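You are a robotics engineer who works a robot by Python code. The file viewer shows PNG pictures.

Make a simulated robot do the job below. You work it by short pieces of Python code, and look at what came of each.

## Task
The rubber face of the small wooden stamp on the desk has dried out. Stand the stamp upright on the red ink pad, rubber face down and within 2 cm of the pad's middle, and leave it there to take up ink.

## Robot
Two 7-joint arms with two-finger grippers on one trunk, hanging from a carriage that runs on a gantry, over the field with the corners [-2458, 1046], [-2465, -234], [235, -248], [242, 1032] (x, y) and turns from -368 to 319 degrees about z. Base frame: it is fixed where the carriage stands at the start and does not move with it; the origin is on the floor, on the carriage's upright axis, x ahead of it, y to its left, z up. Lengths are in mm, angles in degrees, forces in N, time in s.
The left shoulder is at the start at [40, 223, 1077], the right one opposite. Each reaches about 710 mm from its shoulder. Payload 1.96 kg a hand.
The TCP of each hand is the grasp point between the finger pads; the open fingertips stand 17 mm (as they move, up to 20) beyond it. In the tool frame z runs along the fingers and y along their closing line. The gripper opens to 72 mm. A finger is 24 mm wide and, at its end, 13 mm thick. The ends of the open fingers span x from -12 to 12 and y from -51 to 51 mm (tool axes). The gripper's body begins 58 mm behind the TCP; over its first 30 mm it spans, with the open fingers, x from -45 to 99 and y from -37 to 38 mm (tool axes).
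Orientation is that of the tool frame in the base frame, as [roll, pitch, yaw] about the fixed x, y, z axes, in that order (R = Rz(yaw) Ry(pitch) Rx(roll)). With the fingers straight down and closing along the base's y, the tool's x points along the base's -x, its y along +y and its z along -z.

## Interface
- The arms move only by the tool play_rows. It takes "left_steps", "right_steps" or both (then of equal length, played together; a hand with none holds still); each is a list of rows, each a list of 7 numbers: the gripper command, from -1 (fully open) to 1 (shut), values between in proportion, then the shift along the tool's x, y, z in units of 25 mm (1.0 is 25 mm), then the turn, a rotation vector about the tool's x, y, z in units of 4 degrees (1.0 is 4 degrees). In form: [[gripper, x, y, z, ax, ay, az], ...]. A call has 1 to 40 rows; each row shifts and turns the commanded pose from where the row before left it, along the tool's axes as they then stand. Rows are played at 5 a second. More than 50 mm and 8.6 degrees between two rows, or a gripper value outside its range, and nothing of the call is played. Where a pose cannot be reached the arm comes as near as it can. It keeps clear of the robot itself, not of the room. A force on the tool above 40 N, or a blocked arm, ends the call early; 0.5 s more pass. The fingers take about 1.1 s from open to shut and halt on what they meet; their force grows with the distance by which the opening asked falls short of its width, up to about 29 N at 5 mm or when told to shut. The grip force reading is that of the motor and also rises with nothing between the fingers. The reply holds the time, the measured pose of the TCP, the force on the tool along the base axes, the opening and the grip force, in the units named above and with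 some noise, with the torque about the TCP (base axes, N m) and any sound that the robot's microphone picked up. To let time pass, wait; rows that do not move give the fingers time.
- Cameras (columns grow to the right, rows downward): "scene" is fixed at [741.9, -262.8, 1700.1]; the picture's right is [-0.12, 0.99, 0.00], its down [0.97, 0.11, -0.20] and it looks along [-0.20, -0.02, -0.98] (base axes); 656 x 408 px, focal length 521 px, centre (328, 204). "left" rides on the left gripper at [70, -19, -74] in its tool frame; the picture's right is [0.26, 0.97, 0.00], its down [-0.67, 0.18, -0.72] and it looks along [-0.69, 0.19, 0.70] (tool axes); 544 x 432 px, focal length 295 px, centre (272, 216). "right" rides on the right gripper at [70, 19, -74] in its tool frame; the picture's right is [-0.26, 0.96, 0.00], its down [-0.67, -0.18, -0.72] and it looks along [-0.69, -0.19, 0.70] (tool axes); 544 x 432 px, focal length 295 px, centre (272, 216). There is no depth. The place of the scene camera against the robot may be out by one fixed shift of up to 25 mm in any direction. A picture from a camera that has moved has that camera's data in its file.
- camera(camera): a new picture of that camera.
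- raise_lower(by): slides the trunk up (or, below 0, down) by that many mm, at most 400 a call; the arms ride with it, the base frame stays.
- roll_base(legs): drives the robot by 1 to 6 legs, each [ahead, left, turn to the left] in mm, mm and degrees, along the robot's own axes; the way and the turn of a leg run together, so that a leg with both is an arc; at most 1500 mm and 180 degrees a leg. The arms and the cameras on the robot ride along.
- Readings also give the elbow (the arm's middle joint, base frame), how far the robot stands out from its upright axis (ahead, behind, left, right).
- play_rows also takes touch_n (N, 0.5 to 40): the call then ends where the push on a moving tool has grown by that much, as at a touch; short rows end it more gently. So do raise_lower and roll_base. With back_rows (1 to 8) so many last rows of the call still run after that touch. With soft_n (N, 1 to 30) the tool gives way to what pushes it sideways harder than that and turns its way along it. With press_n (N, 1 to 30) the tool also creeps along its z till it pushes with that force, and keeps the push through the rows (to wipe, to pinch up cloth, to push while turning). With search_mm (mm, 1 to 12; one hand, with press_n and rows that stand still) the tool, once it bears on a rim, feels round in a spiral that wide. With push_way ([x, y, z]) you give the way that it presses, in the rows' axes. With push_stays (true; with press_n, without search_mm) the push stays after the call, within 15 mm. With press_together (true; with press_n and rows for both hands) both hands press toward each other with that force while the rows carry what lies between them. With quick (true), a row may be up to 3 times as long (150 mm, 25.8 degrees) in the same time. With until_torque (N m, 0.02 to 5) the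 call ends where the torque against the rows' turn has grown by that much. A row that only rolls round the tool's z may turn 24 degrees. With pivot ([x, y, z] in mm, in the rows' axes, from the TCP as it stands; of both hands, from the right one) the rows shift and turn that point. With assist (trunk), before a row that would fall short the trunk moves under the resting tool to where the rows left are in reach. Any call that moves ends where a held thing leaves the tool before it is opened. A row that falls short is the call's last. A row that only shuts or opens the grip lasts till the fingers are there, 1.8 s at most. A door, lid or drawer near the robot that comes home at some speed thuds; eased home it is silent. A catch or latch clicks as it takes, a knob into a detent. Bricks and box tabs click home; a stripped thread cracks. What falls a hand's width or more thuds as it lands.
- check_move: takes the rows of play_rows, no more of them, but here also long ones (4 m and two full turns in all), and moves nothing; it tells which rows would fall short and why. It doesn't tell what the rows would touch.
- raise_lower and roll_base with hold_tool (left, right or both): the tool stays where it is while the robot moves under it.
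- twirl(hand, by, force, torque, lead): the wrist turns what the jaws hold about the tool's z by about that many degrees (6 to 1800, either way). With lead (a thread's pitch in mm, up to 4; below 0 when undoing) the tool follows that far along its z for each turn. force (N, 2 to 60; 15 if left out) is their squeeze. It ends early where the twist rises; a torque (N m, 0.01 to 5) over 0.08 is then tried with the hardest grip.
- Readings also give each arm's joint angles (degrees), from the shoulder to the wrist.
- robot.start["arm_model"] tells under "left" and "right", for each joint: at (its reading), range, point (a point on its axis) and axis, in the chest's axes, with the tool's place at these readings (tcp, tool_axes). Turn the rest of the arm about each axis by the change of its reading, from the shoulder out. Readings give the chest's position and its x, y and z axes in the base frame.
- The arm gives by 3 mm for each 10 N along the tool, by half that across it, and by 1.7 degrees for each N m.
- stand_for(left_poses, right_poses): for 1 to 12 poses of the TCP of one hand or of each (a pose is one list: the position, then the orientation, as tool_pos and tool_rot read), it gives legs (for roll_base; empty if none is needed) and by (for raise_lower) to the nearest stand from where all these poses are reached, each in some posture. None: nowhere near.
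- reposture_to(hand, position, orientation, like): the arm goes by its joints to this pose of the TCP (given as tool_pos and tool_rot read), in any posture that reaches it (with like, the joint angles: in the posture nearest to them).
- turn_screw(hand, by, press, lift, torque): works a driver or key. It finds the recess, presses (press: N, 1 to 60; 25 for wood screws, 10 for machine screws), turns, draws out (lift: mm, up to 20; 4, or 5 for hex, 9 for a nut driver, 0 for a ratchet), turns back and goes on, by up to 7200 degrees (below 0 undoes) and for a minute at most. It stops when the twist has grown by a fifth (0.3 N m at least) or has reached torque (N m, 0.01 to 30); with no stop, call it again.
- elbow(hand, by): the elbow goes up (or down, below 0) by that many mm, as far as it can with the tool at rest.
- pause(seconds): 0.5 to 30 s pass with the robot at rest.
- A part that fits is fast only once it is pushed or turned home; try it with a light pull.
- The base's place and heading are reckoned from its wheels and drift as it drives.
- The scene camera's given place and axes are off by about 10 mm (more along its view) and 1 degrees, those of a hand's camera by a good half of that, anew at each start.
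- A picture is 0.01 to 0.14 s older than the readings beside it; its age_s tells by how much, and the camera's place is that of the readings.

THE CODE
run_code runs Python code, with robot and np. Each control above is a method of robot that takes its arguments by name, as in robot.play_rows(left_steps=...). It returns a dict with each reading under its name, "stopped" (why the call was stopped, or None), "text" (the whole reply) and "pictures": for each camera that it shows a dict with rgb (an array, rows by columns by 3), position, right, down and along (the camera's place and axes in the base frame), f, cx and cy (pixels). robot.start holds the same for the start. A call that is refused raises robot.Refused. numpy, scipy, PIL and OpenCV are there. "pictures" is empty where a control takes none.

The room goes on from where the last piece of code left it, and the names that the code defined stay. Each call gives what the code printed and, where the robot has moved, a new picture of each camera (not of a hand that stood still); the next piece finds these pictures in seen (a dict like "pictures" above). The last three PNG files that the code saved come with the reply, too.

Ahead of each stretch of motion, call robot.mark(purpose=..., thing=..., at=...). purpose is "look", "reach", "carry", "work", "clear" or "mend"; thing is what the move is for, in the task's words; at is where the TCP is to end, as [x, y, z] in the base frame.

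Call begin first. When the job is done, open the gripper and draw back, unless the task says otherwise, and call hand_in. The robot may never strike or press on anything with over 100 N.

Request:
begin()

```text
The code runs in /workdir/runs/start0.
time_s: 0.0
left_tool_pos: [311.2, -12.3, 1011.4]
left_tool_rot: [-180.0, 0.0, 180.0]
left_wrist_force: [-0.4, 0.4, -0.4]
left_moment: [0.0, -0.02, 0.0]
left_width: 72.2
left_finger_force: 0.1
left_joint angles: [146.5, -1.9, 64.5, 99.6, 50.6, -51.1, 17.1]
left_elbow: [191.7, 190.1, 1287.4]
right_tool_pos: [249.5, -307.0, 961.5]
right_tool_rot: [180.0, -0.1, 180.0]
right_wrist_force: [-0.4, -0.2, 0.4]
right_moment: [0.02, -0.01, 0.02]
right_width: 71.8
right_finger_force: 0.0
right_joint angles: [169.5, -14.4, -35.3, 140.4, -22.4, -36.9, -20.0]
right_elbow: [110.4, -174.1, 1324.4]
trunk travel left (down, up): [-400.0, 440.0]
robot x, y, heading: [-1.6, 0.1, 0.1]
stands out: [357.0, 94.0, 282.0, 359.0]
chest position: [0.4, -0.5, 1076.4]
chest axes: [[1.0, 0.0, 0.0], [0.0, 1.0, 0.0], [0.0, 0.0, 1.0]]
at 0 s; pictures: scene, right, left
```

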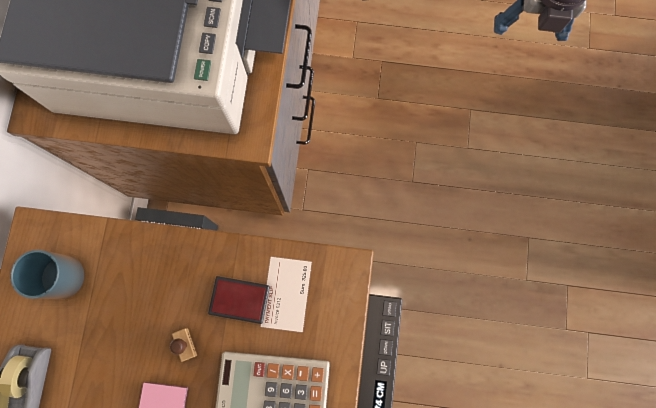

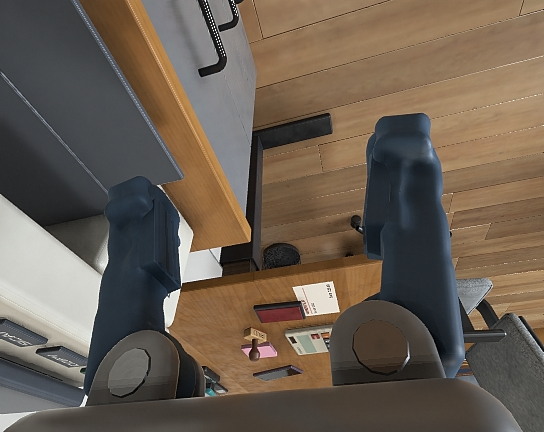

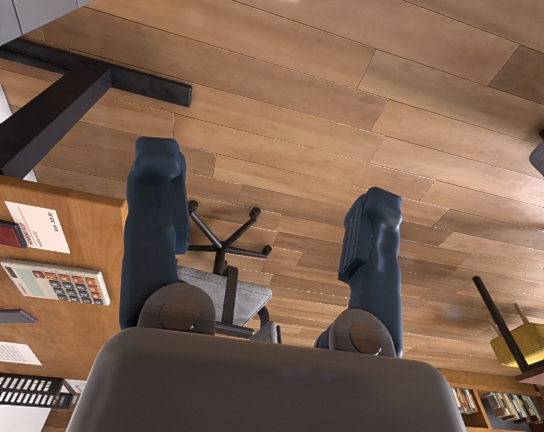

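```python
from PIL import Image
import json
print(robot.start.keys())
P=robot.start['pictures']
for k,v in P.items():
    print(k,{a:(b if a!='rgb' else b.shape) for a,b in v.items()})
print(robot.start['arm_model'])
def crop(rgb,box,s,name):
    im=Image.fromarray(rgb).crop(box); im=im.resize((im.width*s,im.height*s),Image.BICUBIC); im.save(name)
crop(P['scene']['rgb'],(140,240,340,408),5,'a.png')
crop(P['right']['rgb'],(200,260,360,400),6,'b.png')
```

```text
dict_keys(['stopped', 'text', 'time_s', 'left_tool_pos', 'left_tool_rot', 'left_wrist_force', 'left_moment', 'left_width', 'left_finger_force', 'left_joint angles', 'left_elbow', 'right_tool_pos', 'right_tool_rot', 'right_wrist_force', 'right_moment', 'right_width', 'right_finger_force', 'right_joint angles', 'right_elbow', 'trunk travel left (down, up)', 'robot x, y, heading', 'stands out', 'chest position', 'chest axes', 'pictures', 'arm_model'])
scene {'position': array([ 741.9, -262.8, 1700.1]), 'right': array([-0.1154,  0.9933,  0.    ]), 'down': array([ 0.9723,  0.1129, -0.2047]), 'along': array([-0.2033, -0.0236, -0.9788]), 'f': 521.4, 'cx': 328.0, 'cy': 204.0, 'age_s': 0.133, 'rgb': (408, 656, 3)}
right {'position': array([ 179. , -288.1, 1038.2]), 'right': array([2.619e-01, 9.651e-01, 8.000e-04]), 'down': array([ 0.6741, -0.1836,  0.7155]), 'along': array([ 0.6907, -0.1868, -0.6986]), 'f': 294.8, 'cx': 272.0, 'cy': 216.0, 'age_s': 0.101, 'rgb': (432, 544, 3)}
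left {'position': array([ 241.5,  -32.2, 1084.1]), 'right': array([-2.622e-01,  9.651e-01,  5.000e-04]), 'down': array([0.6737, 0.1826, 0.7161]), 'along': array([ 0.691,  0.188, -0.698]), 'f': 294.8, 'cx': 272.0, 'cy': 216.0, 'age_s': 0.129, 'rgb': (432, 544, 3)}
{'left': {'at': [146.53, -1.95, 64.55, 99.63, 50.65, -51.08, 17.08], 'range': [[-66.0, 170.0], [-23.0, 147.0], [-147.0, 147.0], [2.0, 144.0], [-84.0, 84.0], [-115.0, 115.0], [-172.0, 172.0]], 'point': [[40.0, 157.9, 0.0], [40.0, 222.7, 0.0], [83.1, 220.0, 65.2], [193.1, 188.8, 210.0], [259.7, 3.3, 150.3], [311.3, -12.5, 106.7], [311.3, -12.5, 51.7]], 'axis': [[0.0, -1.0, 0.0], [-0.8342, 0.0, 0.5515], [-0.5512, 0.034, -0.8337], [0.7613, 0.4295, -0.4858], [0.6006, -0.1845, 0.778], [-0.2937, -0.9559, 0.0], [0.0, 0.0, 1.0]], 'slides': [False, False, False, False, False, False, False], 'tcp': [311.3, -12.5, -66.3], 'tool_axes': [[-1.0, 0.0, 0.0], [0.0, 1.0, 0.0], [0.0, 0.0, -1.0]]}, 'right': {'at': [169.49, -14.37, -35.27, 140.45, -22.39, -36.89, -19.96], 'range': [[-66.0, 170.0], [-23.0, 147.0], [-147.0, 147.0], [2.0, 144.0], [-84.0, 84.0], [-115.0, 115.0], [-172.0, 172.0]], 'point': [[40.0, -157.9, 0.0], [40.0, -222.7, 0.0], [53.8, -203.3, 74.5], [109.0, -173.5, 248.0], [209.8, -292.8, 113.8], [249.0, -307.0, 58.3], [249.0, -307.0, 3.3]], 'axis': [[0.0, -1.0, 0.0], [0.9832, 0.0, -0.1824], [0.1767, 0.2482, 0.9525], [0.5308, 0.7909, -0.3046], [-0.7516, 0.2732, -0.6004], [-0.3416, -0.9399, -0.0001], [0.0002, 0.0, -1.0]], 'slides': [False, False, False, False, False, False, False], 'tcp': [249.0, -307.0, -114.7], 'tool_axes': [[-1.0, 0.0003, -0.0002], [0.0003, 1.0, 0.0], [0.0002, 0.0, -1.0]]}}
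at 0 s; pictures: a.png, b.png
```

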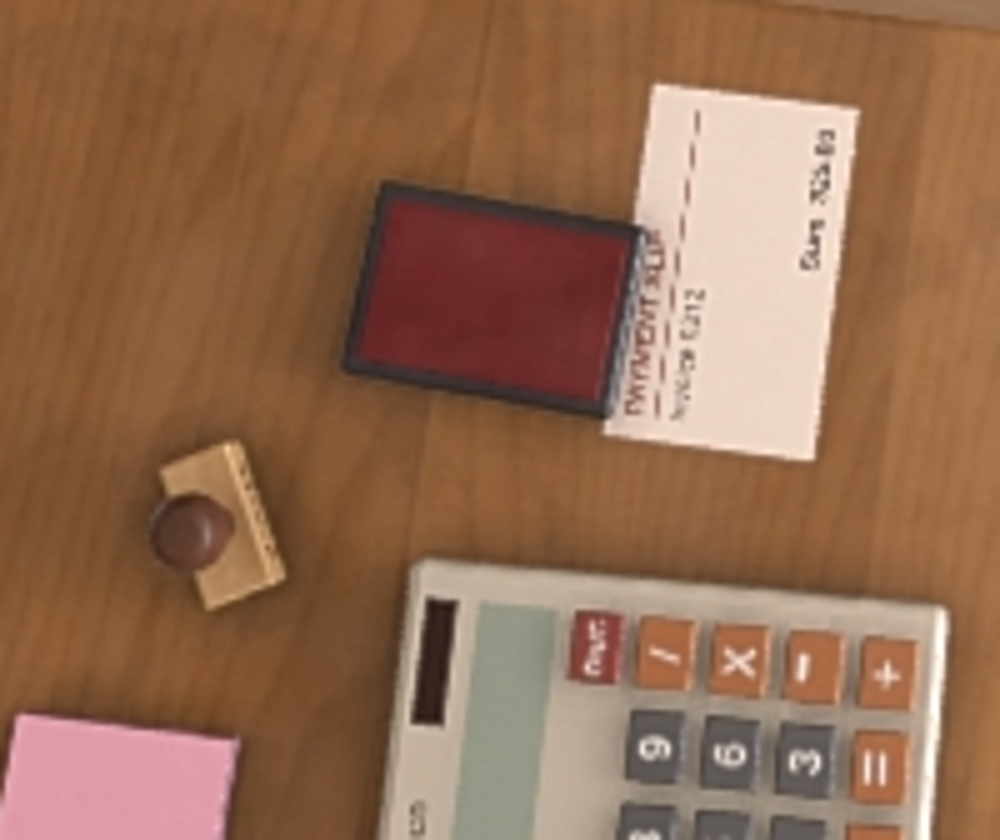

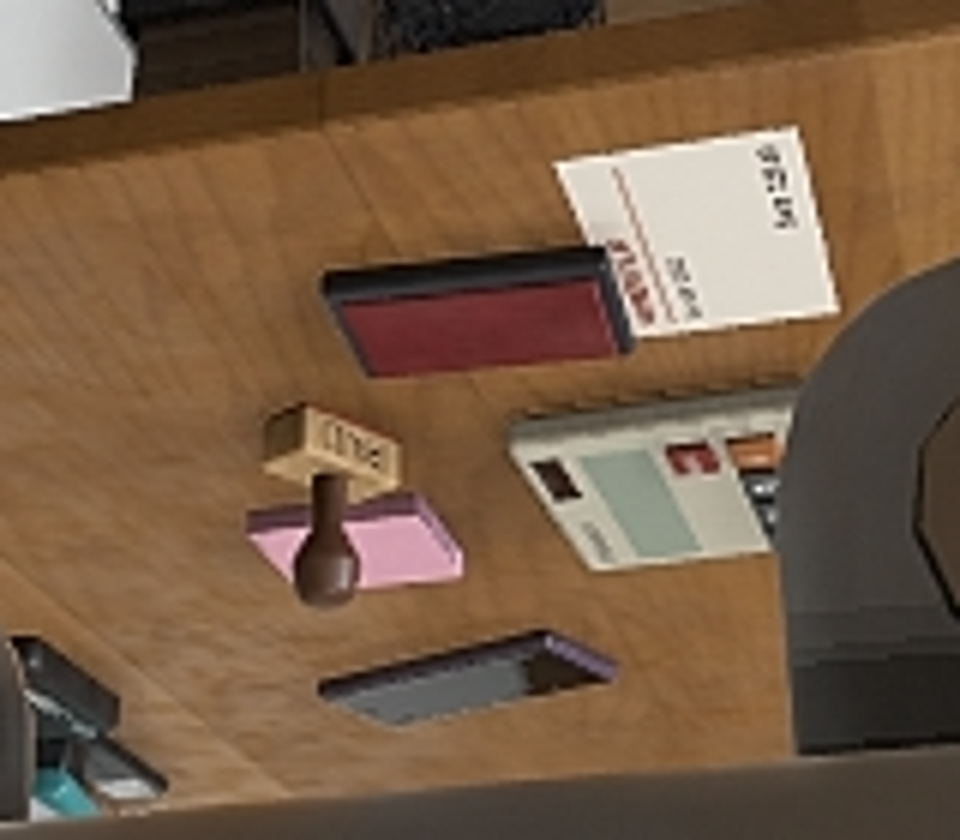

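```python
def ray(c,u,v):
    d=np.array(c['along'])+np.array(c['right'])*(u-c['cx'])/c['f']+np.array(c['down'])*(v-c['cy'])/c['f']
    return np.array(c['position'],float),d/np.linalg.norm(d)
def tri(obs):
    A=np.zeros((3,3));b=np.zeros(3);R=[]
    for c,u,v in obs:
        o,d=ray(c,u,v);M=np.eye(3)-np.outer(d,d);A+=M;b+=M@o;R.append((o,M))
    p=np.linalg.solve(A,b)
    return p.round(1),[round(float(np.linalg.norm(M@(p-o))),1) for o,M in R]
def onz(c,u,v,z):
    o,d=ray(c,u,v);return (o+d*(z-o[2])/d[2]).round(1)
def proj(c,p):
    q=np.array(p)-c['position'];z=q@c['along']
    return np.array([c['cx']+c['f']*(q@c['right'])/z,c['cy']+c['f']*(q@c['down'])/z])
S=P['scene'];Rr=P['right'];L=P['left']
s=lambda x,y:(S,140+x/5,240+y/5)
r=lambda x,y:(Rr,200+x/6,260+y/6)
print('knob',tri([s(190,532),r(327,572)]))
for n,a,b in [('paper',(655,85),(555,163)),('paper',(860,108),(797,127)),('paper',(814,461),(838,313)),('pad',(385,182),(322,288)),('pad',(343,370),(367,379)),('pad',(608,418),(632,352)),('pad',(643,228),(603,263)),('pink',(17,714),(248,531)),('pink',(238,738),(417,514))]:
    print(n,tri([s(*a),r(*b)]))
print('desk corner',onz(S,373,250,740),onz(S,16,207,740),onz(S,360,407,740))
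crop(L['rgb'],(0,160,160,400),5,'a.png')
crop(S['rgb'],(0,0,400,408),3,'b.png')
```

```text
knob (array([ 824.6, -503.5,  804.1]), [0.5, 0.5])
paper (array([ 654.7, -377.5,  751.2]), [0.1, 0.1])
paper (array([ 654.4, -302.7,  750.8]), [0.4, 0.4])
paper (array([ 780.1, -303.5,  750.3]), [0.2, 0.2])
pad (array([ 701.1, -467.8,  757.7]), [0.3, 0.3])
pad (array([ 767.9, -471.9,  759.3]), [0.1, 0.1])
pad (array([ 773.5, -376.5,  758.5]), [0.3, 0.3])
pad (array([ 706.5, -373.5,  759. ]), [0.2, 0.2])
pink (array([ 895.6, -563.5,  758.8]), [1.3, 1.3])
pink (array([ 894.2, -488. ,  759.4]), [0.3, 0.3])
desk corner [ 619.1 -193.4  740. ] [ 615.9 -867.6  740. ] [ 894.4 -189.   740. ]
at 0 s; pictures: a.png, b.png
```

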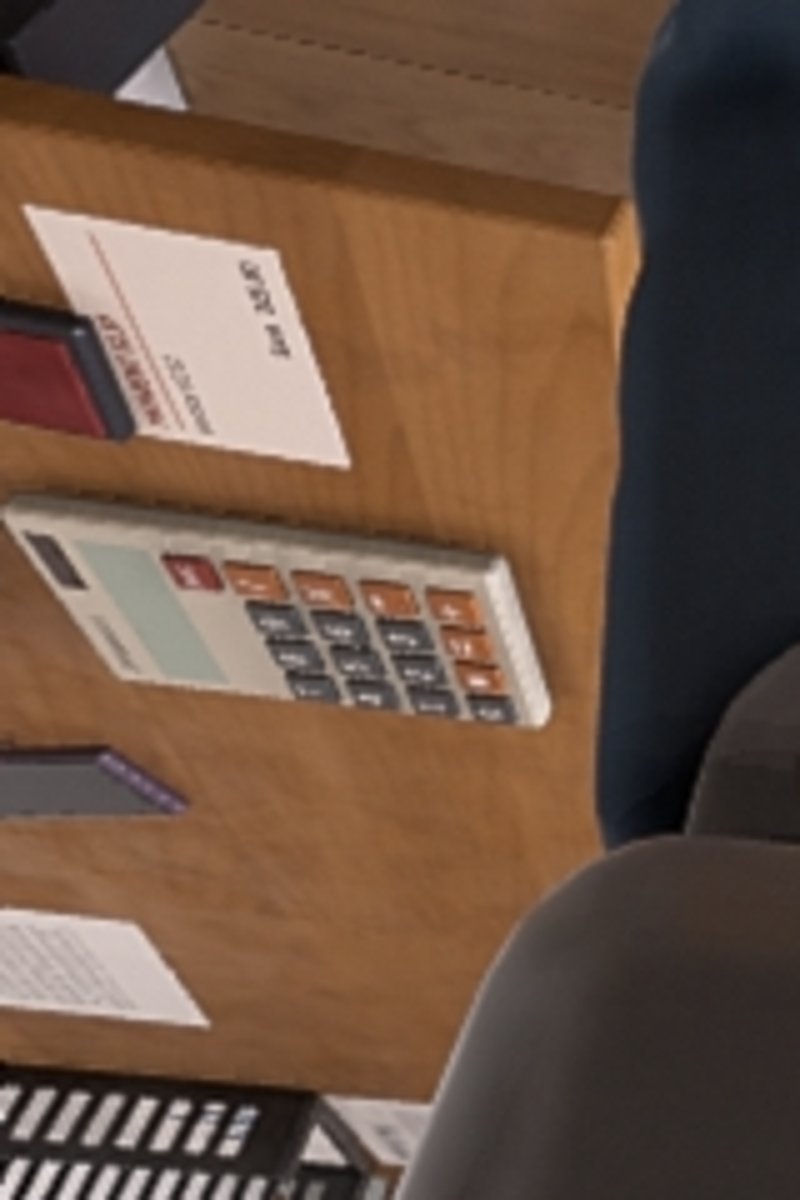

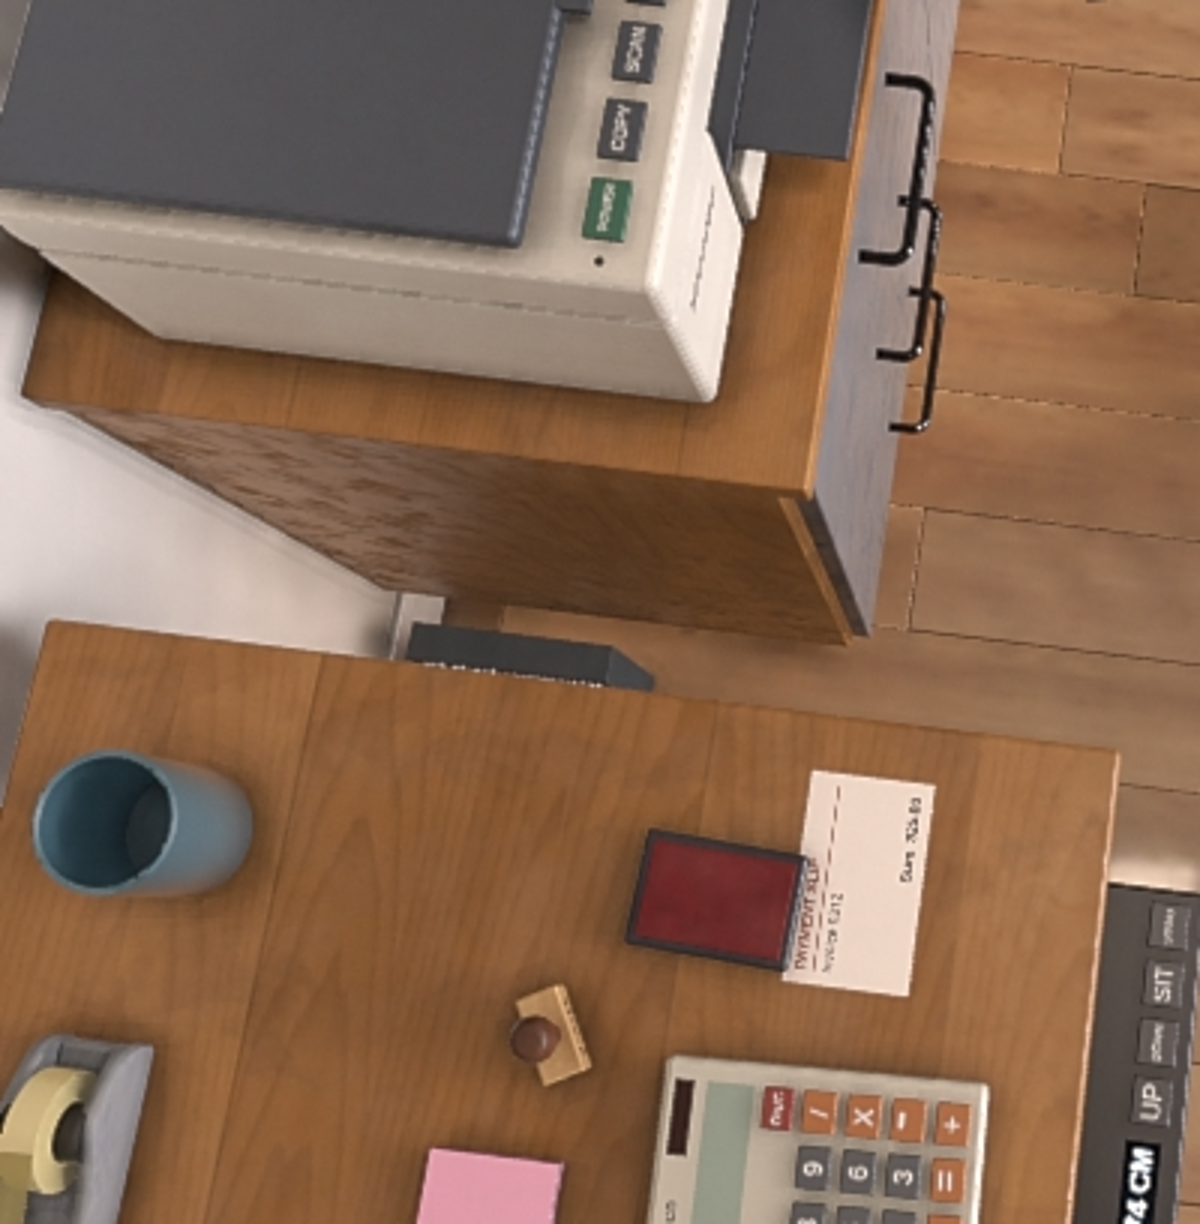

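```python
crop(Rr['rgb'],(0,0,300,432),3,'a.png')
print('cab corner',tri([(S,269,165),(Rr,251,241)]))
for z in (700,750,800,850,900,950,1000):
    print(z,'cab',onz(S,269,165,z),'printer top corner',onz(S,218,96,z),'tray',onz(S,282,53,z),'power',onz(S,202,69,z))
print('tray',tri([(S,282,53),(Rr,183,178)]))
from scipy.spatial.transform import Rotation as Rot
for yaw in (180,150,135,120,210,225):
    poses=[[824,-503,800,180,0,yaw],[824,-503,880,180,0,yaw],[737,-422,815,180,0,yaw],[737,-422,900,180,0,yaw]]
    try:
        x=robot.stand_for(right_poses=poses); print(yaw,'R',x['text'])
    except Exception as e: print(e)
    try:
        x=robot.stand_for(left_poses=poses); print(yaw,'L',x['text'])
    except Exception as e: print(e)
```

```text
cab corner (array([ 487.5, -402.7,  768.3]), [0.2, 0.2])
700 cab [ 468.9 -412.7  700. ] printer top corner [ 335.7 -536.8  700. ] tray [ 225.6 -419.3  700. ] power [ 280.5 -579.2  700. ]
750 cab [ 482.6 -405.2  750. ] printer top corner [ 356.  -523.1  750. ] tray [ 251.4 -411.5  750. ] power [ 303.5 -563.4  750. ]
800 cab [ 496.2 -397.7  800. ] printer top corner [ 376.3 -509.4  800. ] tray [ 277.2 -403.7  800. ] power [ 326.6 -547.5  800. ]
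850 cab [ 509.9 -390.2  850. ] printer top corner [ 396.6 -495.7  850. ] tray [ 303.  -395.9  850. ] power [ 349.7 -531.7  850. ]
900 cab [ 523.5 -382.7  900. ] printer top corner [ 416.9 -482.   900. ] tray [ 328.8 -388.   900. ] power [ 372.7 -515.9  900. ]
950 cab [ 537.2 -375.3  950. ] printer top corner [ 437.2 -468.3  950. ] tray [ 354.7 -380.2  950. ] power [ 395.8 -500.1  950. ]
1000 cab [ 550.8 -367.8 1000. ] printer top corner [ 457.5 -454.6 1000. ] tray [ 380.5 -372.4 1000. ] power [ 418.9 -484.3 1000. ]
tray (array([ 303.4, -395.8,  850.7]), [0.0, 0.0])
180 R legs: [[235.1, -244.5, 0.0], [0.0, 0.0, 60.0]]
by: 0.0
180 L legs: [[235.1, -244.5, 0.0], [0.0, 0.0, -90.0]]
by: 0.0
150 R legs: [[235.1, -244.5, 0.0], [0.0, 0.0, 60.0]]
by: 0.0
150 L legs: [[235.1, -244.5, 0.0], [0.0, 0.0, -90.0]]
by: 0.0
135 R legs: [[235.1, -244.5, 0.0], [0.0, 0.0, 60.0]]
by: 0.0
135 L legs: [[235.1, -244.5, 0.0], [0.0, 0.0, -90.0]]
by: 0.0
120 R legs: [[235.1, -244.5, 0.0], [0.0, 0.0, 60.0]]
by: 0.0
120 L legs: [[235.1, -244.5, 0.0], [0.0, 0.0, -90.0]]
by: 0.0
210 R legs: [[235.1, -244.5, 0.0], [0.0, 0.0, 60.0]]
by: 0.0
210 L legs: [[235.1, -244.5, 0.0], [0.0, 0.0, -90.0]]
by: 0.0
225 R legs: [[235.1, -244.5, 0.0], [0.0, 0.0, 60.0]]
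by: 0.0
225 L legs: [[235.1, -244.5, 0.0], [0.0, 0.0, -90.0]]
by: 0.0
at 0 s; pictures: scene, a.png
```

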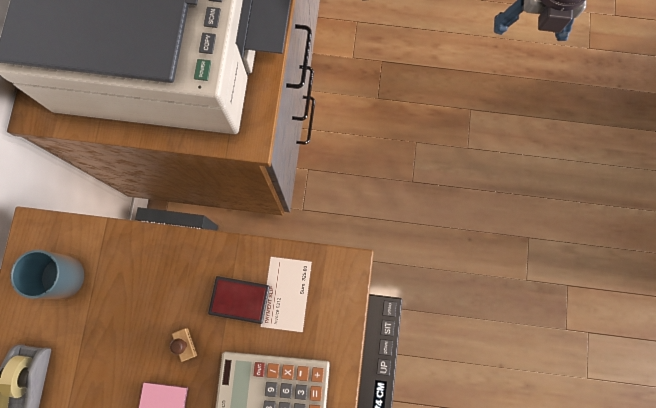

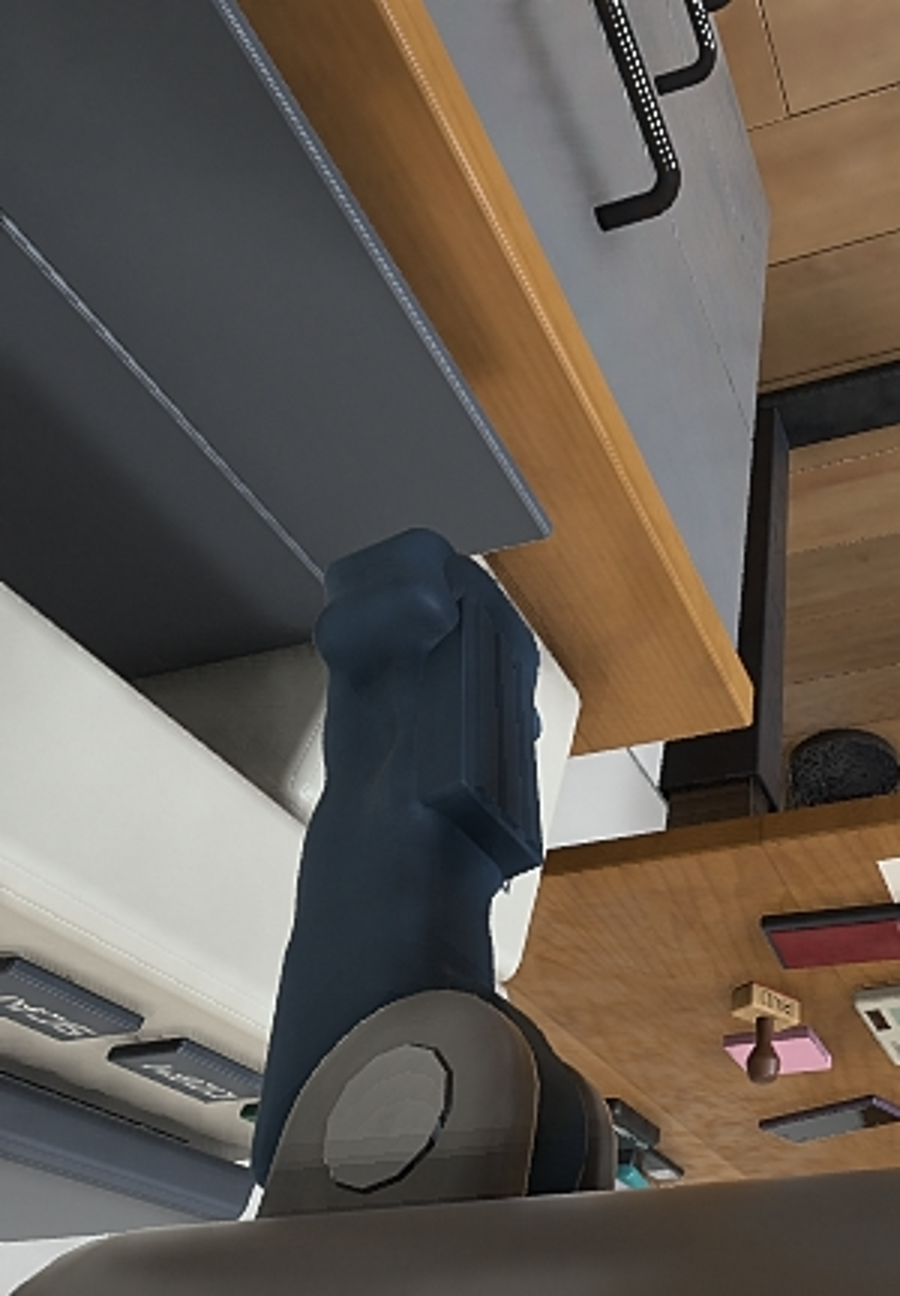

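```python
from scipy.optimize import least_squares
AM=robot.start['arm_model']['right']
def fk(q):
    R=np.eye(3);t=np.zeros(3);pts=[]
    for i in range(7):
        a=np.array(AM['axis'][i]);a=a/np.linalg.norm(a);p=np.array(AM['point'][i])
        pts.append(R@p+t)
        Ri=Rot.from_rotvec(a*np.radians(q[i]-AM['at'][i])).as_matrix()
        t=R@(p-Ri@p)+t;R=R@Ri
    return R@np.array(AM['tcp'])+t,R@np.array(AM['tool_axes']).T,pts
lo=np.array(AM['range'])[:,0];hi=np.array(AM['range'])[:,1]
def Rm(rpy): return Rot.from_euler('xyz',rpy,degrees=True).as_matrix()
def ik(base,p,rpy,q0,cz=1076.4):
    Rb=Rm([0,0,base[2]]);pc=Rb.T@(np.array(p)-[base[0],base[1],cz]);Rc=Rb.T@Rm(rpy)
    def f(q):
        a,b,_=fk(q)
        return np.r_[a-pc,np.degrees(Rot.from_matrix(b@Rc.T).as_rotvec())*3,(q-q0)*0.01]
    s=least_squares(f,np.clip(q0,lo+3.01,hi-3.01),bounds=(lo+3,hi-3))
    return s.x,np.linalg.norm(s.fun[:6]),Rb@fk(s.x)[2][3]+[base[0],base[1],cz]
for base in [(225,-235,55),(225,-235,40),(225,-235,30),(225,-200,50),(225,-170,55)]:
    q=np.array(AM['at']);print(base)
    for p,y in [((740,-400,930),210),((824,-503,880),205),((824,-503,795),205),((737,-422,810),267),((737,-422,920),267)]:
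        q,e,el=ik(base,p,[180,0,y],q);print('  ',p,q.round(0),round(e,1),el.round(0))
def arc(dx,dy,th):
    t=np.radians(th);V=np.array([[np.sin(t),-(1-np.cos(t))],[1-np.cos(t),np.sin(t)]])/t
    return np.linalg.solve(V,[dx,dy])
print(arc(225,-232,50))
```

```text
(225, -235, 55)
   (740, -400, 930) [162.  19. -71. 119. -15. -37. -38.] 0.0 [ 567. -323. 1300.]
   (824, -503, 880) [160.  47. -76.  85. -14. -45. -40.] 0.0 [ 636. -400. 1223.]
   (824, -503, 795) [151.  59. -67.  80. -10. -36. -42.] 0.0 [ 661. -414. 1169.]
   (737, -422, 810) [145.  38. -66. 115. -19. -17. -97.] 0.0 [ 646. -338. 1225.]
   (737, -422, 920) [157.  21. -78. 118. -23. -35. -96.] 0.0 [ 583. -317. 1289.]
(225, -235, 40)
   (740, -400, 930) [152.  11. -49. 112. -18. -39. -26.] 0.0 [ 548. -348. 1289.]
   (824, -503, 880) [139.  37. -50.  80. -18. -47. -30.] 0.0 [ 619. -422. 1213.]
   (824, -503, 795) [124.  44. -40.  75. -17. -38. -30.] 0.0 [ 643. -428. 1158.]
   (737, -422, 810) [129.  20. -47. 109. -27. -20. -83.] 0.0 [ 620. -338. 1210.]
   (737, -422, 920) [145.  10. -58. 112. -30. -36. -83.] 0.0 [ 563. -332. 1275.]
(225, -235, 30)
   (740, -400, 930) [146.   6. -36. 104. -21. -42. -20.] 0.0 [ 534. -365. 1277.]
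   (824, -503, 880) [129.  30. -36.  71. -20. -51. -24.] 0.0 [ 602. -439. 1196.]
   (824, -503, 795) [114.  34. -29.  66. -19. -43. -23.] 0.0 [ 623. -442. 1140.]
   (737, -422, 810) [123.  10. -39. 101. -30. -23. -75.] 0.0 [ 595. -348. 1198.]
   (737, -422, 920) [140.   4. -46. 104. -34. -39. -75.] 0.0 [ 546. -349. 1263.]
(225, -200, 50)
   (740, -400, 930) [159.  20. -69. 115. -16. -38. -40.] 0.0 [ 566. -313. 1295.]
   (824, -503, 880) [155.  48. -71.  79. -15. -48. -41.] 0.0 [ 631. -393. 1212.]
   (824, -503, 795) [144.  60. -59.  74. -11. -40. -43.] 0.0 [ 652. -406. 1158.]
   (737, -422, 810) [141.  37. -64. 111. -23. -19. -97.] 0.0 [ 642. -326. 1218.]
   (737, -422, 920) [153.  21. -76. 114. -26. -36. -97.] 0.0 [ 584. -304. 1281.]
(225, -170, 55)
   (740, -400, 930) [164.  25. -82. 113. -16. -39. -48.] 0.0 [ 577. -290. 1292.]
   (824, -503, 880) [167.  55. -87.  73. -16. -51. -45.] 0.0 [ 635. -372. 1200.]
   (824, -503, 795) [161.  67. -79.  68. -12. -43. -47.] 0.0 [ 653. -385. 1146.]
   (737, -422, 810) [ 150.   46.  -78.  108.  -23.  -21. -104.] 0.0 [ 649. -311. 1214.]
   (737, -422, 920) [ 158.   28.  -89.  111.  -27.  -37. -104.] 0.0 [ 599. -282. 1277.]
[ 109.30737798 -315.26126867]
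at 0 s; pictures: none, as the robot has not moved
```

```python
a=arc(226,-200,45);print(a)
robot.mark(purpose='reach',thing='wooden stamp',at=[618,-241,961])
r1=robot.roll_base(legs=[[float(a[0]),float(a[1]),45.0]])
print(r1['text'])
```

```text
[ 135.72161913 -278.36188226]
time_s: 2.6
left_tool_pos: [454.2, 14.2, 1009.8]
left_tool_rot: [180.0, -0.1, -135.0]
left_wrist_force: [-0.7, 0.1, 0.1]
left_moment: [-0.01, 0.0, 0.01]
left_width: 72.2
left_finger_force: 0.0
left_joint angles: [146.5, -2.0, 64.5, 99.6, 50.6, -51.1, 17.1]
left_elbow: [229.8, 70.6, 1286.6]
right_tool_pos: [615.8, -238.2, 962.7]
right_tool_rot: [180.0, 0.0, -135.0]
right_wrist_force: [-0.2, 0.1, 0.0]
right_moment: [-0.02, 0.02, 0.04]
right_width: 71.8
right_finger_force: 0.1
right_joint angles: [169.5, -14.4, -35.3, 140.4, -22.4, -36.9, -20.0]
right_elbow: [423.8, -244.8, 1324.5]
trunk travel left (down, up): [-400.0, 440.0]
robot x, y, heading: [224.9, -194.0, 45.0]
stands out: [356.0, 94.0, 282.0, 358.0]
chest position: [224.4, -195.9, 1075.9]
chest axes: [[0.7077, 0.7066, -0.0003], [-0.7066, 0.7077, 0.0004], [0.0005, -0.0001, 1.0]]
at 3 s; pictures: scene, right, left
```

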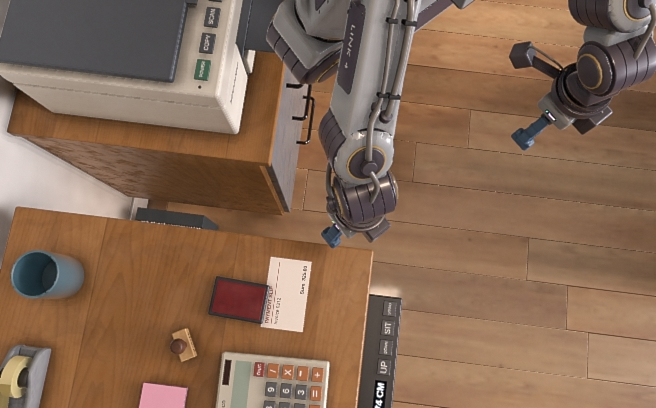

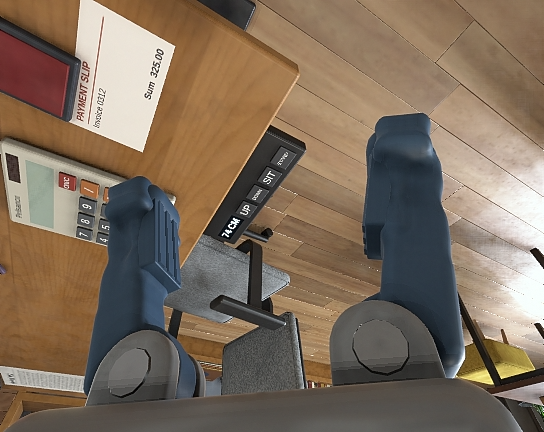

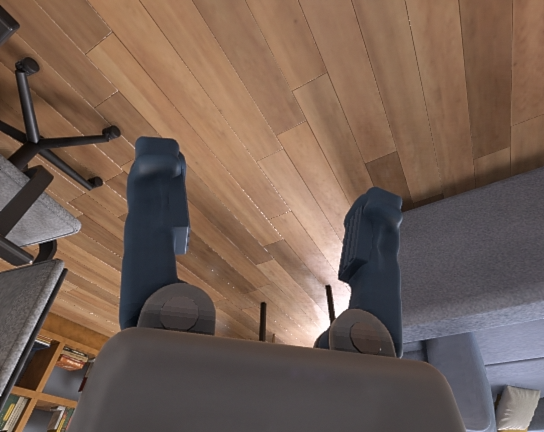

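```python
R1=seen['right']
for n,a,b in [('paper',(860,108),(175,45.5)),('paper',(814,461),(142.5,152))]:
    print(n,tri([s(*a),(R1,*b)]))
print('paper R0-R1',tri([r(797,127),(R1,175,45.5)]),tri([r(838,313),(R1,142.5,152)]))
def rows_from(p0,R0,wps,grip):
    """wps: list of (pos, Rmat) per row; grip: list or scalar"""
    rows=[];p=np.array(p0,float);R=R0.copy()
    for i,(pn,Rn) in enumerate(wps):
        d=R.T@(np.array(pn)-p)/25; w=np.degrees(Rot.from_matrix(R.T@Rn).as_rotvec())/4
        g=grip[i] if hasattr(grip,'__len__') else grip
        rows.append([float(g)]+[float(x) for x in d]+[float(x) for x in w]);p=np.array(pn,float);R=Rn
    return rows
def path(ctrl,R0,R1_,n,ease=True):
    ctrl=[np.array(c,float) for c in ctrl];out=[]
    rv=Rot.from_matrix(R0.T@R1_).as_rotvec()
    for i in range(1,n+1):
        t=i/n
        if ease: t=0.35*t+0.65*(3*t*t-2*t**3)
        c=ctrl
        while len(c)>1: c=[(1-t)*c[k]+t*c[k+1] for k in range(len(c)-1)]
        out.append((c[0],R0@Rot.from_rotvec(rv*t).as_matrix()))
    return out
p0=np.array(r1['right_tool_pos']);R0=Rm(r1['right_tool_rot'])
goal=np.array([820,-503,872.]);Rg=Rm([180,0,205])
w=path([p0,[780,-452,945],goal],R0,Rg,13)
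rows=rows_from(p0,R0,w,-1)
print(np.round(rows,2))
print(robot.check_move(right_steps=rows)['text'])
```

```text
paper (array([ 656. , -303.4,  772.7]), [2.1, 2.1])
paper (array([ 779.3, -304.9,  762.9]), [2.2, 2.2])
paper R0-R1 (array([ 666.7, -306.2,  743.9]), [2.8, 2.8]) (array([ 794.4, -306.7,  743.9]), [2.7, 2.7])
[[-1.    0.1  -0.8   0.06  0.   -0.    0.19]
 [-1.    0.14 -1.17  0.1  -0.   -0.    0.29]
 [-1.    0.14 -1.42  0.15  0.   -0.    0.37]
 [-1.    0.11 -1.55  0.2  -0.   -0.    0.43]
 [-1.    0.06 -1.57  0.26  0.   -0.    0.47]
 [-1.    0.01 -1.5   0.32 -0.   -0.    0.5 ]
 [-1.   -0.04 -1.36  0.37  0.   -0.    0.51]
 [-1.   -0.08 -1.17  0.41  0.   -0.    0.5 ]
 [-1.   -0.1  -0.95  0.43 -0.   -0.    0.47]
 [-1.   -0.1  -0.74  0.42  0.   -0.    0.43]
 [-1.   -0.09 -0.53  0.39  0.   -0.    0.37]
 [-1.   -0.07 -0.35  0.32 -0.   -0.    0.29]
 [-1.   -0.04 -0.2   0.22 -0.   -0.    0.19]]
every row is in reach
at 3 s; pictures: scene
```

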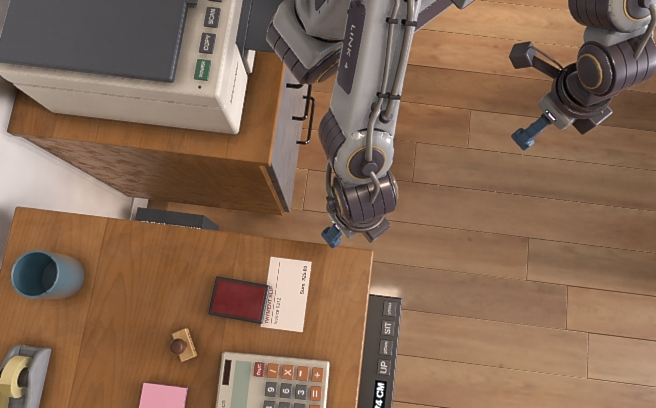

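```python
goal=np.array([830,-505,875.])
w=path([p0,[790,-454,945],goal],R0,Rg,13)
rows=rows_from(p0,R0,w,-1)
robot.mark(purpose='reach',thing='wooden stamp',at=goal.tolist())
r2=robot.play_rows(right_steps=rows)
print(r2['text'])
```

```text
time_s: 5.7
left_tool_pos: [455.2, 14.2, 1011.2]
left_tool_rot: [180.0, -0.1, -135.0]
left_wrist_force: [0.1, 0.9, -0.3]
left_moment: [0.01, 0.01, -0.02]
left_width: 72.2
left_finger_force: 0.0
left_joint angles: [146.5, -1.9, 64.5, 99.6, 50.6, -51.1, 17.1]
left_elbow: [229.8, 70.6, 1286.6]
right_tool_pos: [832.4, -505.2, 875.3]
right_tool_rot: [179.7, -0.2, -154.9]
right_wrist_force: [0.5, 0.2, -0.3]
right_moment: [-0.02, -0.01, 0.03]
right_width: 71.8
right_finger_force: 0.1
right_joint angles: [143.7, 47.6, -60.9, 72.6, -20.8, -49.8, -34.3]
right_elbow: [631.2, -400.5, 1196.8]
right joints allow a turn about the tool's z of: [280.0, -180.0]
trunk travel left (down, up): [-400.0, 440.0]
robot x, y, heading: [225.4, -194.2, 45.0]
stands out: [357.0, 94.0, 282.0, 700.0]
chest position: [225.5, -197.5, 1077.4]
chest axes: [[0.7074, 0.7068, 0.0], [-0.7068, 0.7074, 0.0], [0.0, 0.0, 1.0]]
at 6 s; pictures: scene, right
```

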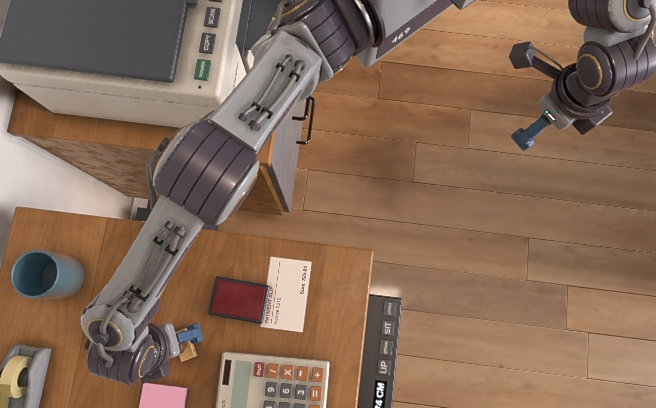

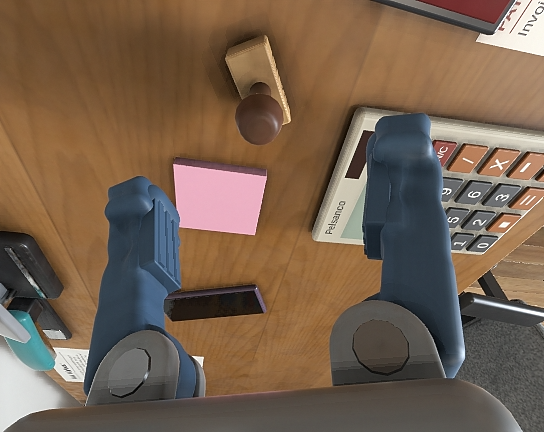

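```python
R2=seen['right']
print({a:b for a,b in R2.items() if a!='rgb'})
crop(R2['rgb'],(200,20,320,160),7,'a.png')
crop(R2['rgb'],(340,0,544,140),5,'b.png')
crop(R1['rgb'],(0,0,204,160),5,'c.png')
```

```text
{'position': array([ 762.4, -517.9,  949.3]), 'right': array([-0.1708,  0.9853,  0.004 ]), 'down': array([0.6927, 0.1173, 0.7116]), 'along': array([ 0.7007,  0.1242, -0.7025]), 'f': 294.8, 'cx': 272.0, 'cy': 216.0, 'age_s': 0.124}
at 6 s; pictures: a.png, b.png, c.png
```

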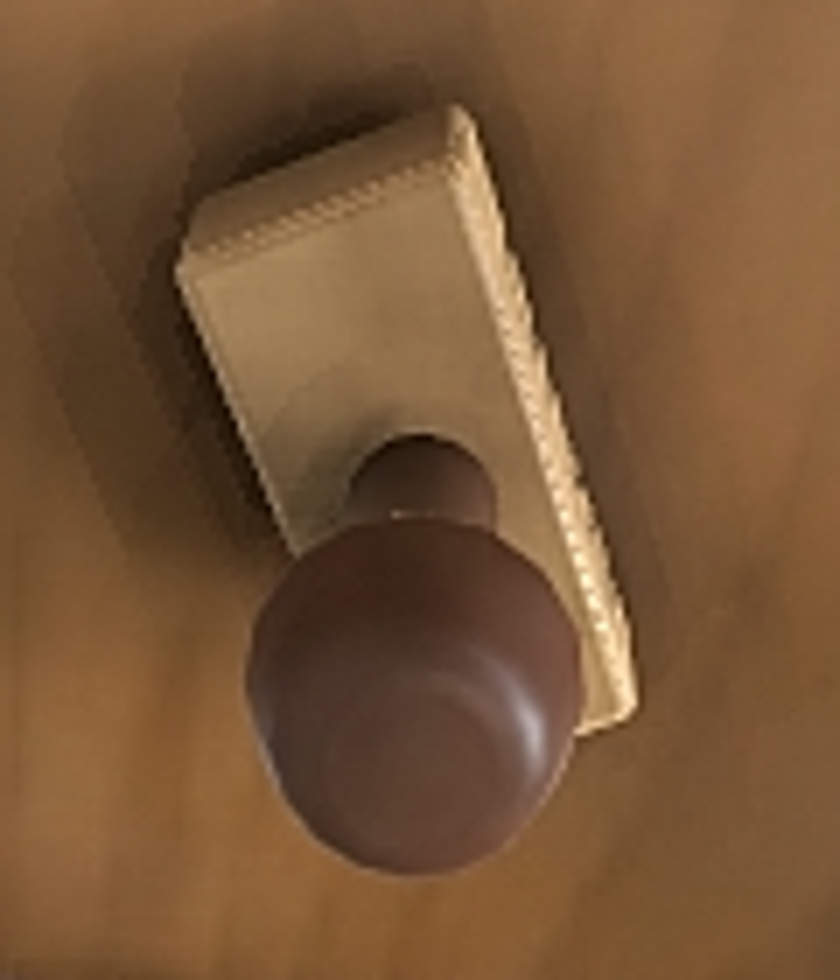

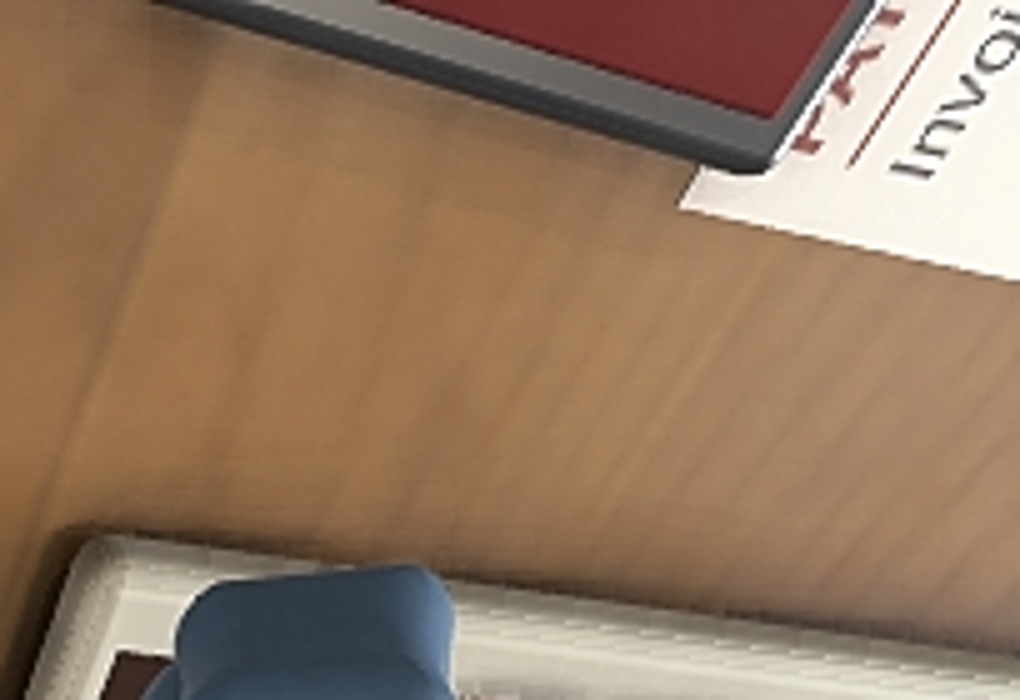

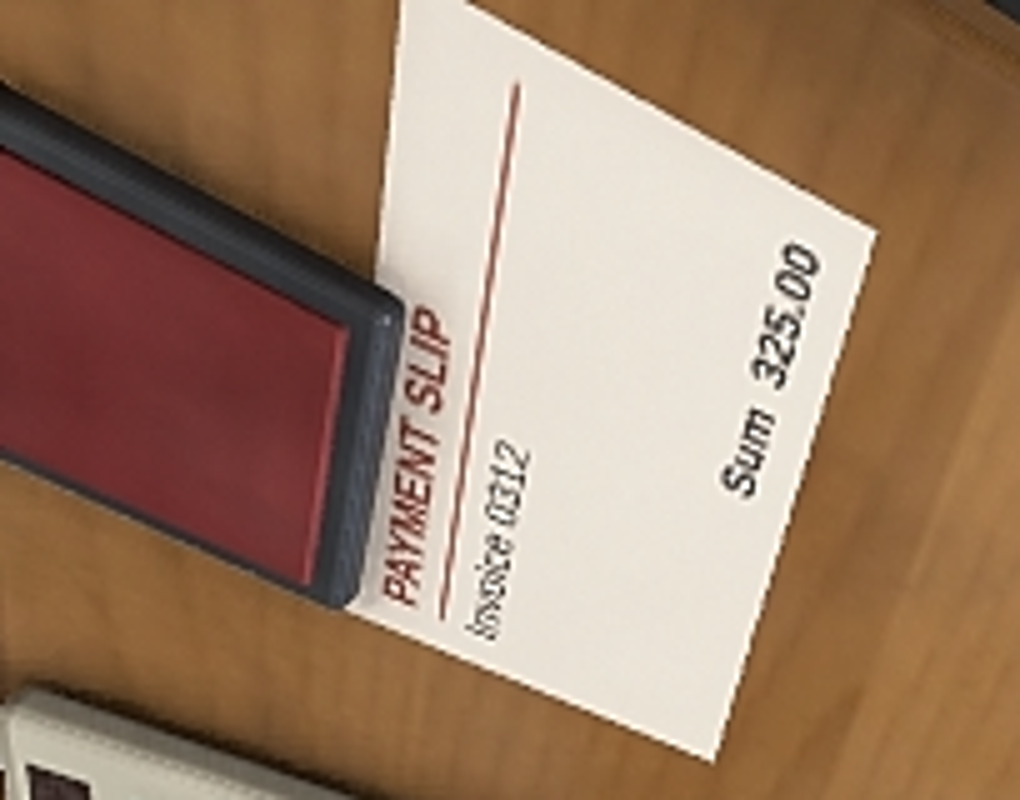

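```python
cams={'S':S,'R0':Rr,'R1':R1,'R2':R2,'L':L}
def s_(x,y):return ('S',140+x/5,240+y/5)
def r0_(x,y):return ('R0',200+x/6,260+y/6)
def r1_(x,y):return ('R1',x/5,y/5)
def r2b(x,y):return ('R2',340+x/5,y/5)
def r2a(x,y):return ('R2',200+x/7,20+y/7)
def l_(x,y):return ('L',x/5,160+y/5)
F={
'knob':[s_(188,532),r0_(327,570),r2a(414,695)],
'pA':[s_(655,85),r0_(555,163),l_(23,205)],
'pB':[s_(860,108),r0_(797,127),r1_(877,233),l_(277,251)],
'pC':[s_(814,461),r0_(838,313),r1_(714,764),l_(351,468)],
'pD':[s_(604,434),r2b(678,207)],
'line1':[s_(657,418),r1_(443,620),r2b(850,167),l_(185,428)],
'line0':[s_(699,110),r1_(518,82),r0_(613,168),l_(90,231)],
'f1':[s_(598,403),r1_(305,584),r2b(773,118),r0_(617,355),l_(104,436)],
'f2':[s_(627,238),r1_(340,328),r0_(592,279),l_(70,337)],
'f3':[s_(394,199),r0_(335,303)],
'f4':[s_(360,358),r0_(373,377)],
'pink1':[s_(17,714),r0_(248,531),('R2',173.5,163.5)],
'pink2':[s_(238,738),r0_(417,514),('R2',266.5,176)],
'b1':[s_(160,470),r0_(264,463),r2a(178,268)],
'b2':[s_(226,445),r0_(305,447),r2a(458,168)],
'b3':[s_(274,582),r0_(398,488),r2a(622,722)],
'desk':[('S',373,250.5),('R1',298,72),l_(603,238)],
}
names=list(F)
X0=np.array([tri([(cams[c],u,v) for c,u,v in F[n]])[0] for n in names])
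def adj(c,dp,dr,world=np.zeros(3),wy=0):
    B=np.array([c['right'],c['down'],c['along']]).T
    B2=B@Rot.from_rotvec(np.radians(dr)).as_matrix();p=c['position']+B@dp
    Rz=Rm([0,0,wy]);B2=Rz@B2;p=Rz@p+world
    return dict(c,position=p,right=B2[:,0],down=B2[:,1],along=B2[:,2])
def mk(x):
    wd=np.r_[x[18:20],0];wy=x[20]
    return {'S':adj(S,x[0:3],x[3:6]),'R0':adj(Rr,x[6:9],x[9:12],wd+x[21:24],wy),'R1':adj(R1,x[6:9],x[9:12],x[24:27]),'R2':adj(R2,x[6:9],x[9:12]),'L':adj(L,x[12:15],x[15:18],wd,wy)}
sig=np.r_[[15,15,18],[.7]*3,[3.5]*3,[.4]*3,[3.5]*3,[.4]*3,[5,5,.4],[1.2]*6]
def res(x):
    C=mk(x);X=x[27:].reshape(-1,3);o=[x[:27]/sig]
    for n,p in zip(names,X):
        for c,u,v in F[n]:o.append((proj(C[c],p)-[u,v])/(0.6 if n not in('knob',) else 1.0))
    zs=[X[names.index(n)][2] for n in('pA','pB','pC','pD','line0','line1','desk')];o.append((np.array(zs)-np.mean(zs))/0.7)
    zs=[X[names.index(n)][2] for n in('f1','f2','f3','f4')];o.append((np.array(zs)-np.mean(zs))/0.7)
    zs=[X[names.index(n)][2] for n in('b1','b2','b3')];o.append((np.array(zs)-np.mean(zs))/0.5)
    return np.concatenate(o)
sol=least_squares(res,np.r_[np.zeros(27),X0.ravel()],loss='soft_l1')
print(sol.cost,sol.x[:27].round(2));X=dict(zip(names,sol.x[27:].reshape(-1,3)))
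cov=np.linalg.inv(sol.jac.T@sol.jac);sd=np.sqrt(np.diag(cov))[27:].reshape(-1,3)
for n,d in zip(names,sd):print(n,X[n].round(1),d.round(1))
print('pad mid',np.mean([X[k] for k in('f1','f2','f3','f4')],0),'block mid',(X['b1']+X['b3'])/2)
d=X['b3']-X['b2'];print('block dir',np.degrees(np.arctan2(d[1],d[0])),np.linalg.norm(d),np.linalg.norm(X['b1']-X['b2']))
d=X['f1']-X['f4']+X['f2']-X['f3'];print('pad dir',np.degrees(np.arctan2(d[1],d[0])))
C=mk(sol.x);print('knob dia',335/7/294.8*((X['knob']-C['R2']['position'])@C['R2']['along']))
# fingertips overlay
import cv2
im=cv2.resize(R2['rgb'],None,fx=2,fy=2,interpolation=cv2.INTER_CUBIC)
pt=np.array(r2['right_tool_pos']);Rt=Rm(r2['right_tool_rot'])
for cam,col in((R2,(255,0,0)),(C['R2'],(0,255,0))):
    for x in(-12,12):
        for y in(-51,-36,36,51):
            cv2.circle(im,tuple((proj(cam,pt+Rt@[x,y,17])*2).astype(int).tolist()),3,col,-1)
    cv2.circle(im,tuple((proj(cam,pt)*2).astype(int).tolist()),3,col,-1)
Image.fromarray(im).save('a.png')
```

```text
18.331354517358342 [-3.02  7.09 -4.9  -0.53 -0.08 -0.36  1.08 -0.48  6.22 -0.07  0.16  0.08
 -2.05  0.08 -9.83 -0.04 -0.48 -0.66 -1.13 -1.93  0.02  0.14  0.17  0.09
  0.47  0.44 -0.  ]
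knob [ 843.8 -508.7  793.9] [5.  3.1 6.4]
pA [ 671.4 -380.5  739.9] [4.4 3.2 6.1]
pB [ 670.7 -303.9  739.9] [4.4 3.4 6.1]
pC [ 798.1 -304.4  740.1] [4.8 3.5 6.1]
pD [ 797.8 -380.9  739.9] [4.7 3.3 6.1]
line1 [ 790.3 -362.8  739.7] [4.7 3.3 6.1]
line0 [ 678.2 -362.6  739.9] [4.3 3.2 6.1]
f1 [ 786.2 -383.7  751.1] [4.6 3.3 6.1]
f2 [ 728.8 -381.1  750.6] [4.5 3.2 6.1]
f3 [ 724.  -468.1  750.5] [4.6 3.2 6.1]
f4 [ 781.5 -471.1  750.7] [4.7 3.3 6.1]
pink1 [ 916.6 -568.9  748. ] [5.5 3.1 6.6]
pink2 [ 915.6 -493.1  749.1] [5.4 3.2 6.4]
b1 [ 827.8 -531.6  758.2] [4.8 3.  6.3]
b2 [ 816.5 -509.9  758.3] [4.7 3.  6.3]
b3 [ 861.4 -486.4  758.4] [5.  3.1 6.3]
desk [ 635.  -196.6  739.5] [4.4 3.7 6.1]
pad mid [ 755.12386845 -425.98442438  750.70740685] block mid [ 844.61093281 -509.01955471  758.2860838 ]
block dir 27.58824065583338 50.67174677393901 24.540887512557656
pad dir 86.8923561769529
knob dia 26.151459623307456
at 6 s; pictures: a.png
```

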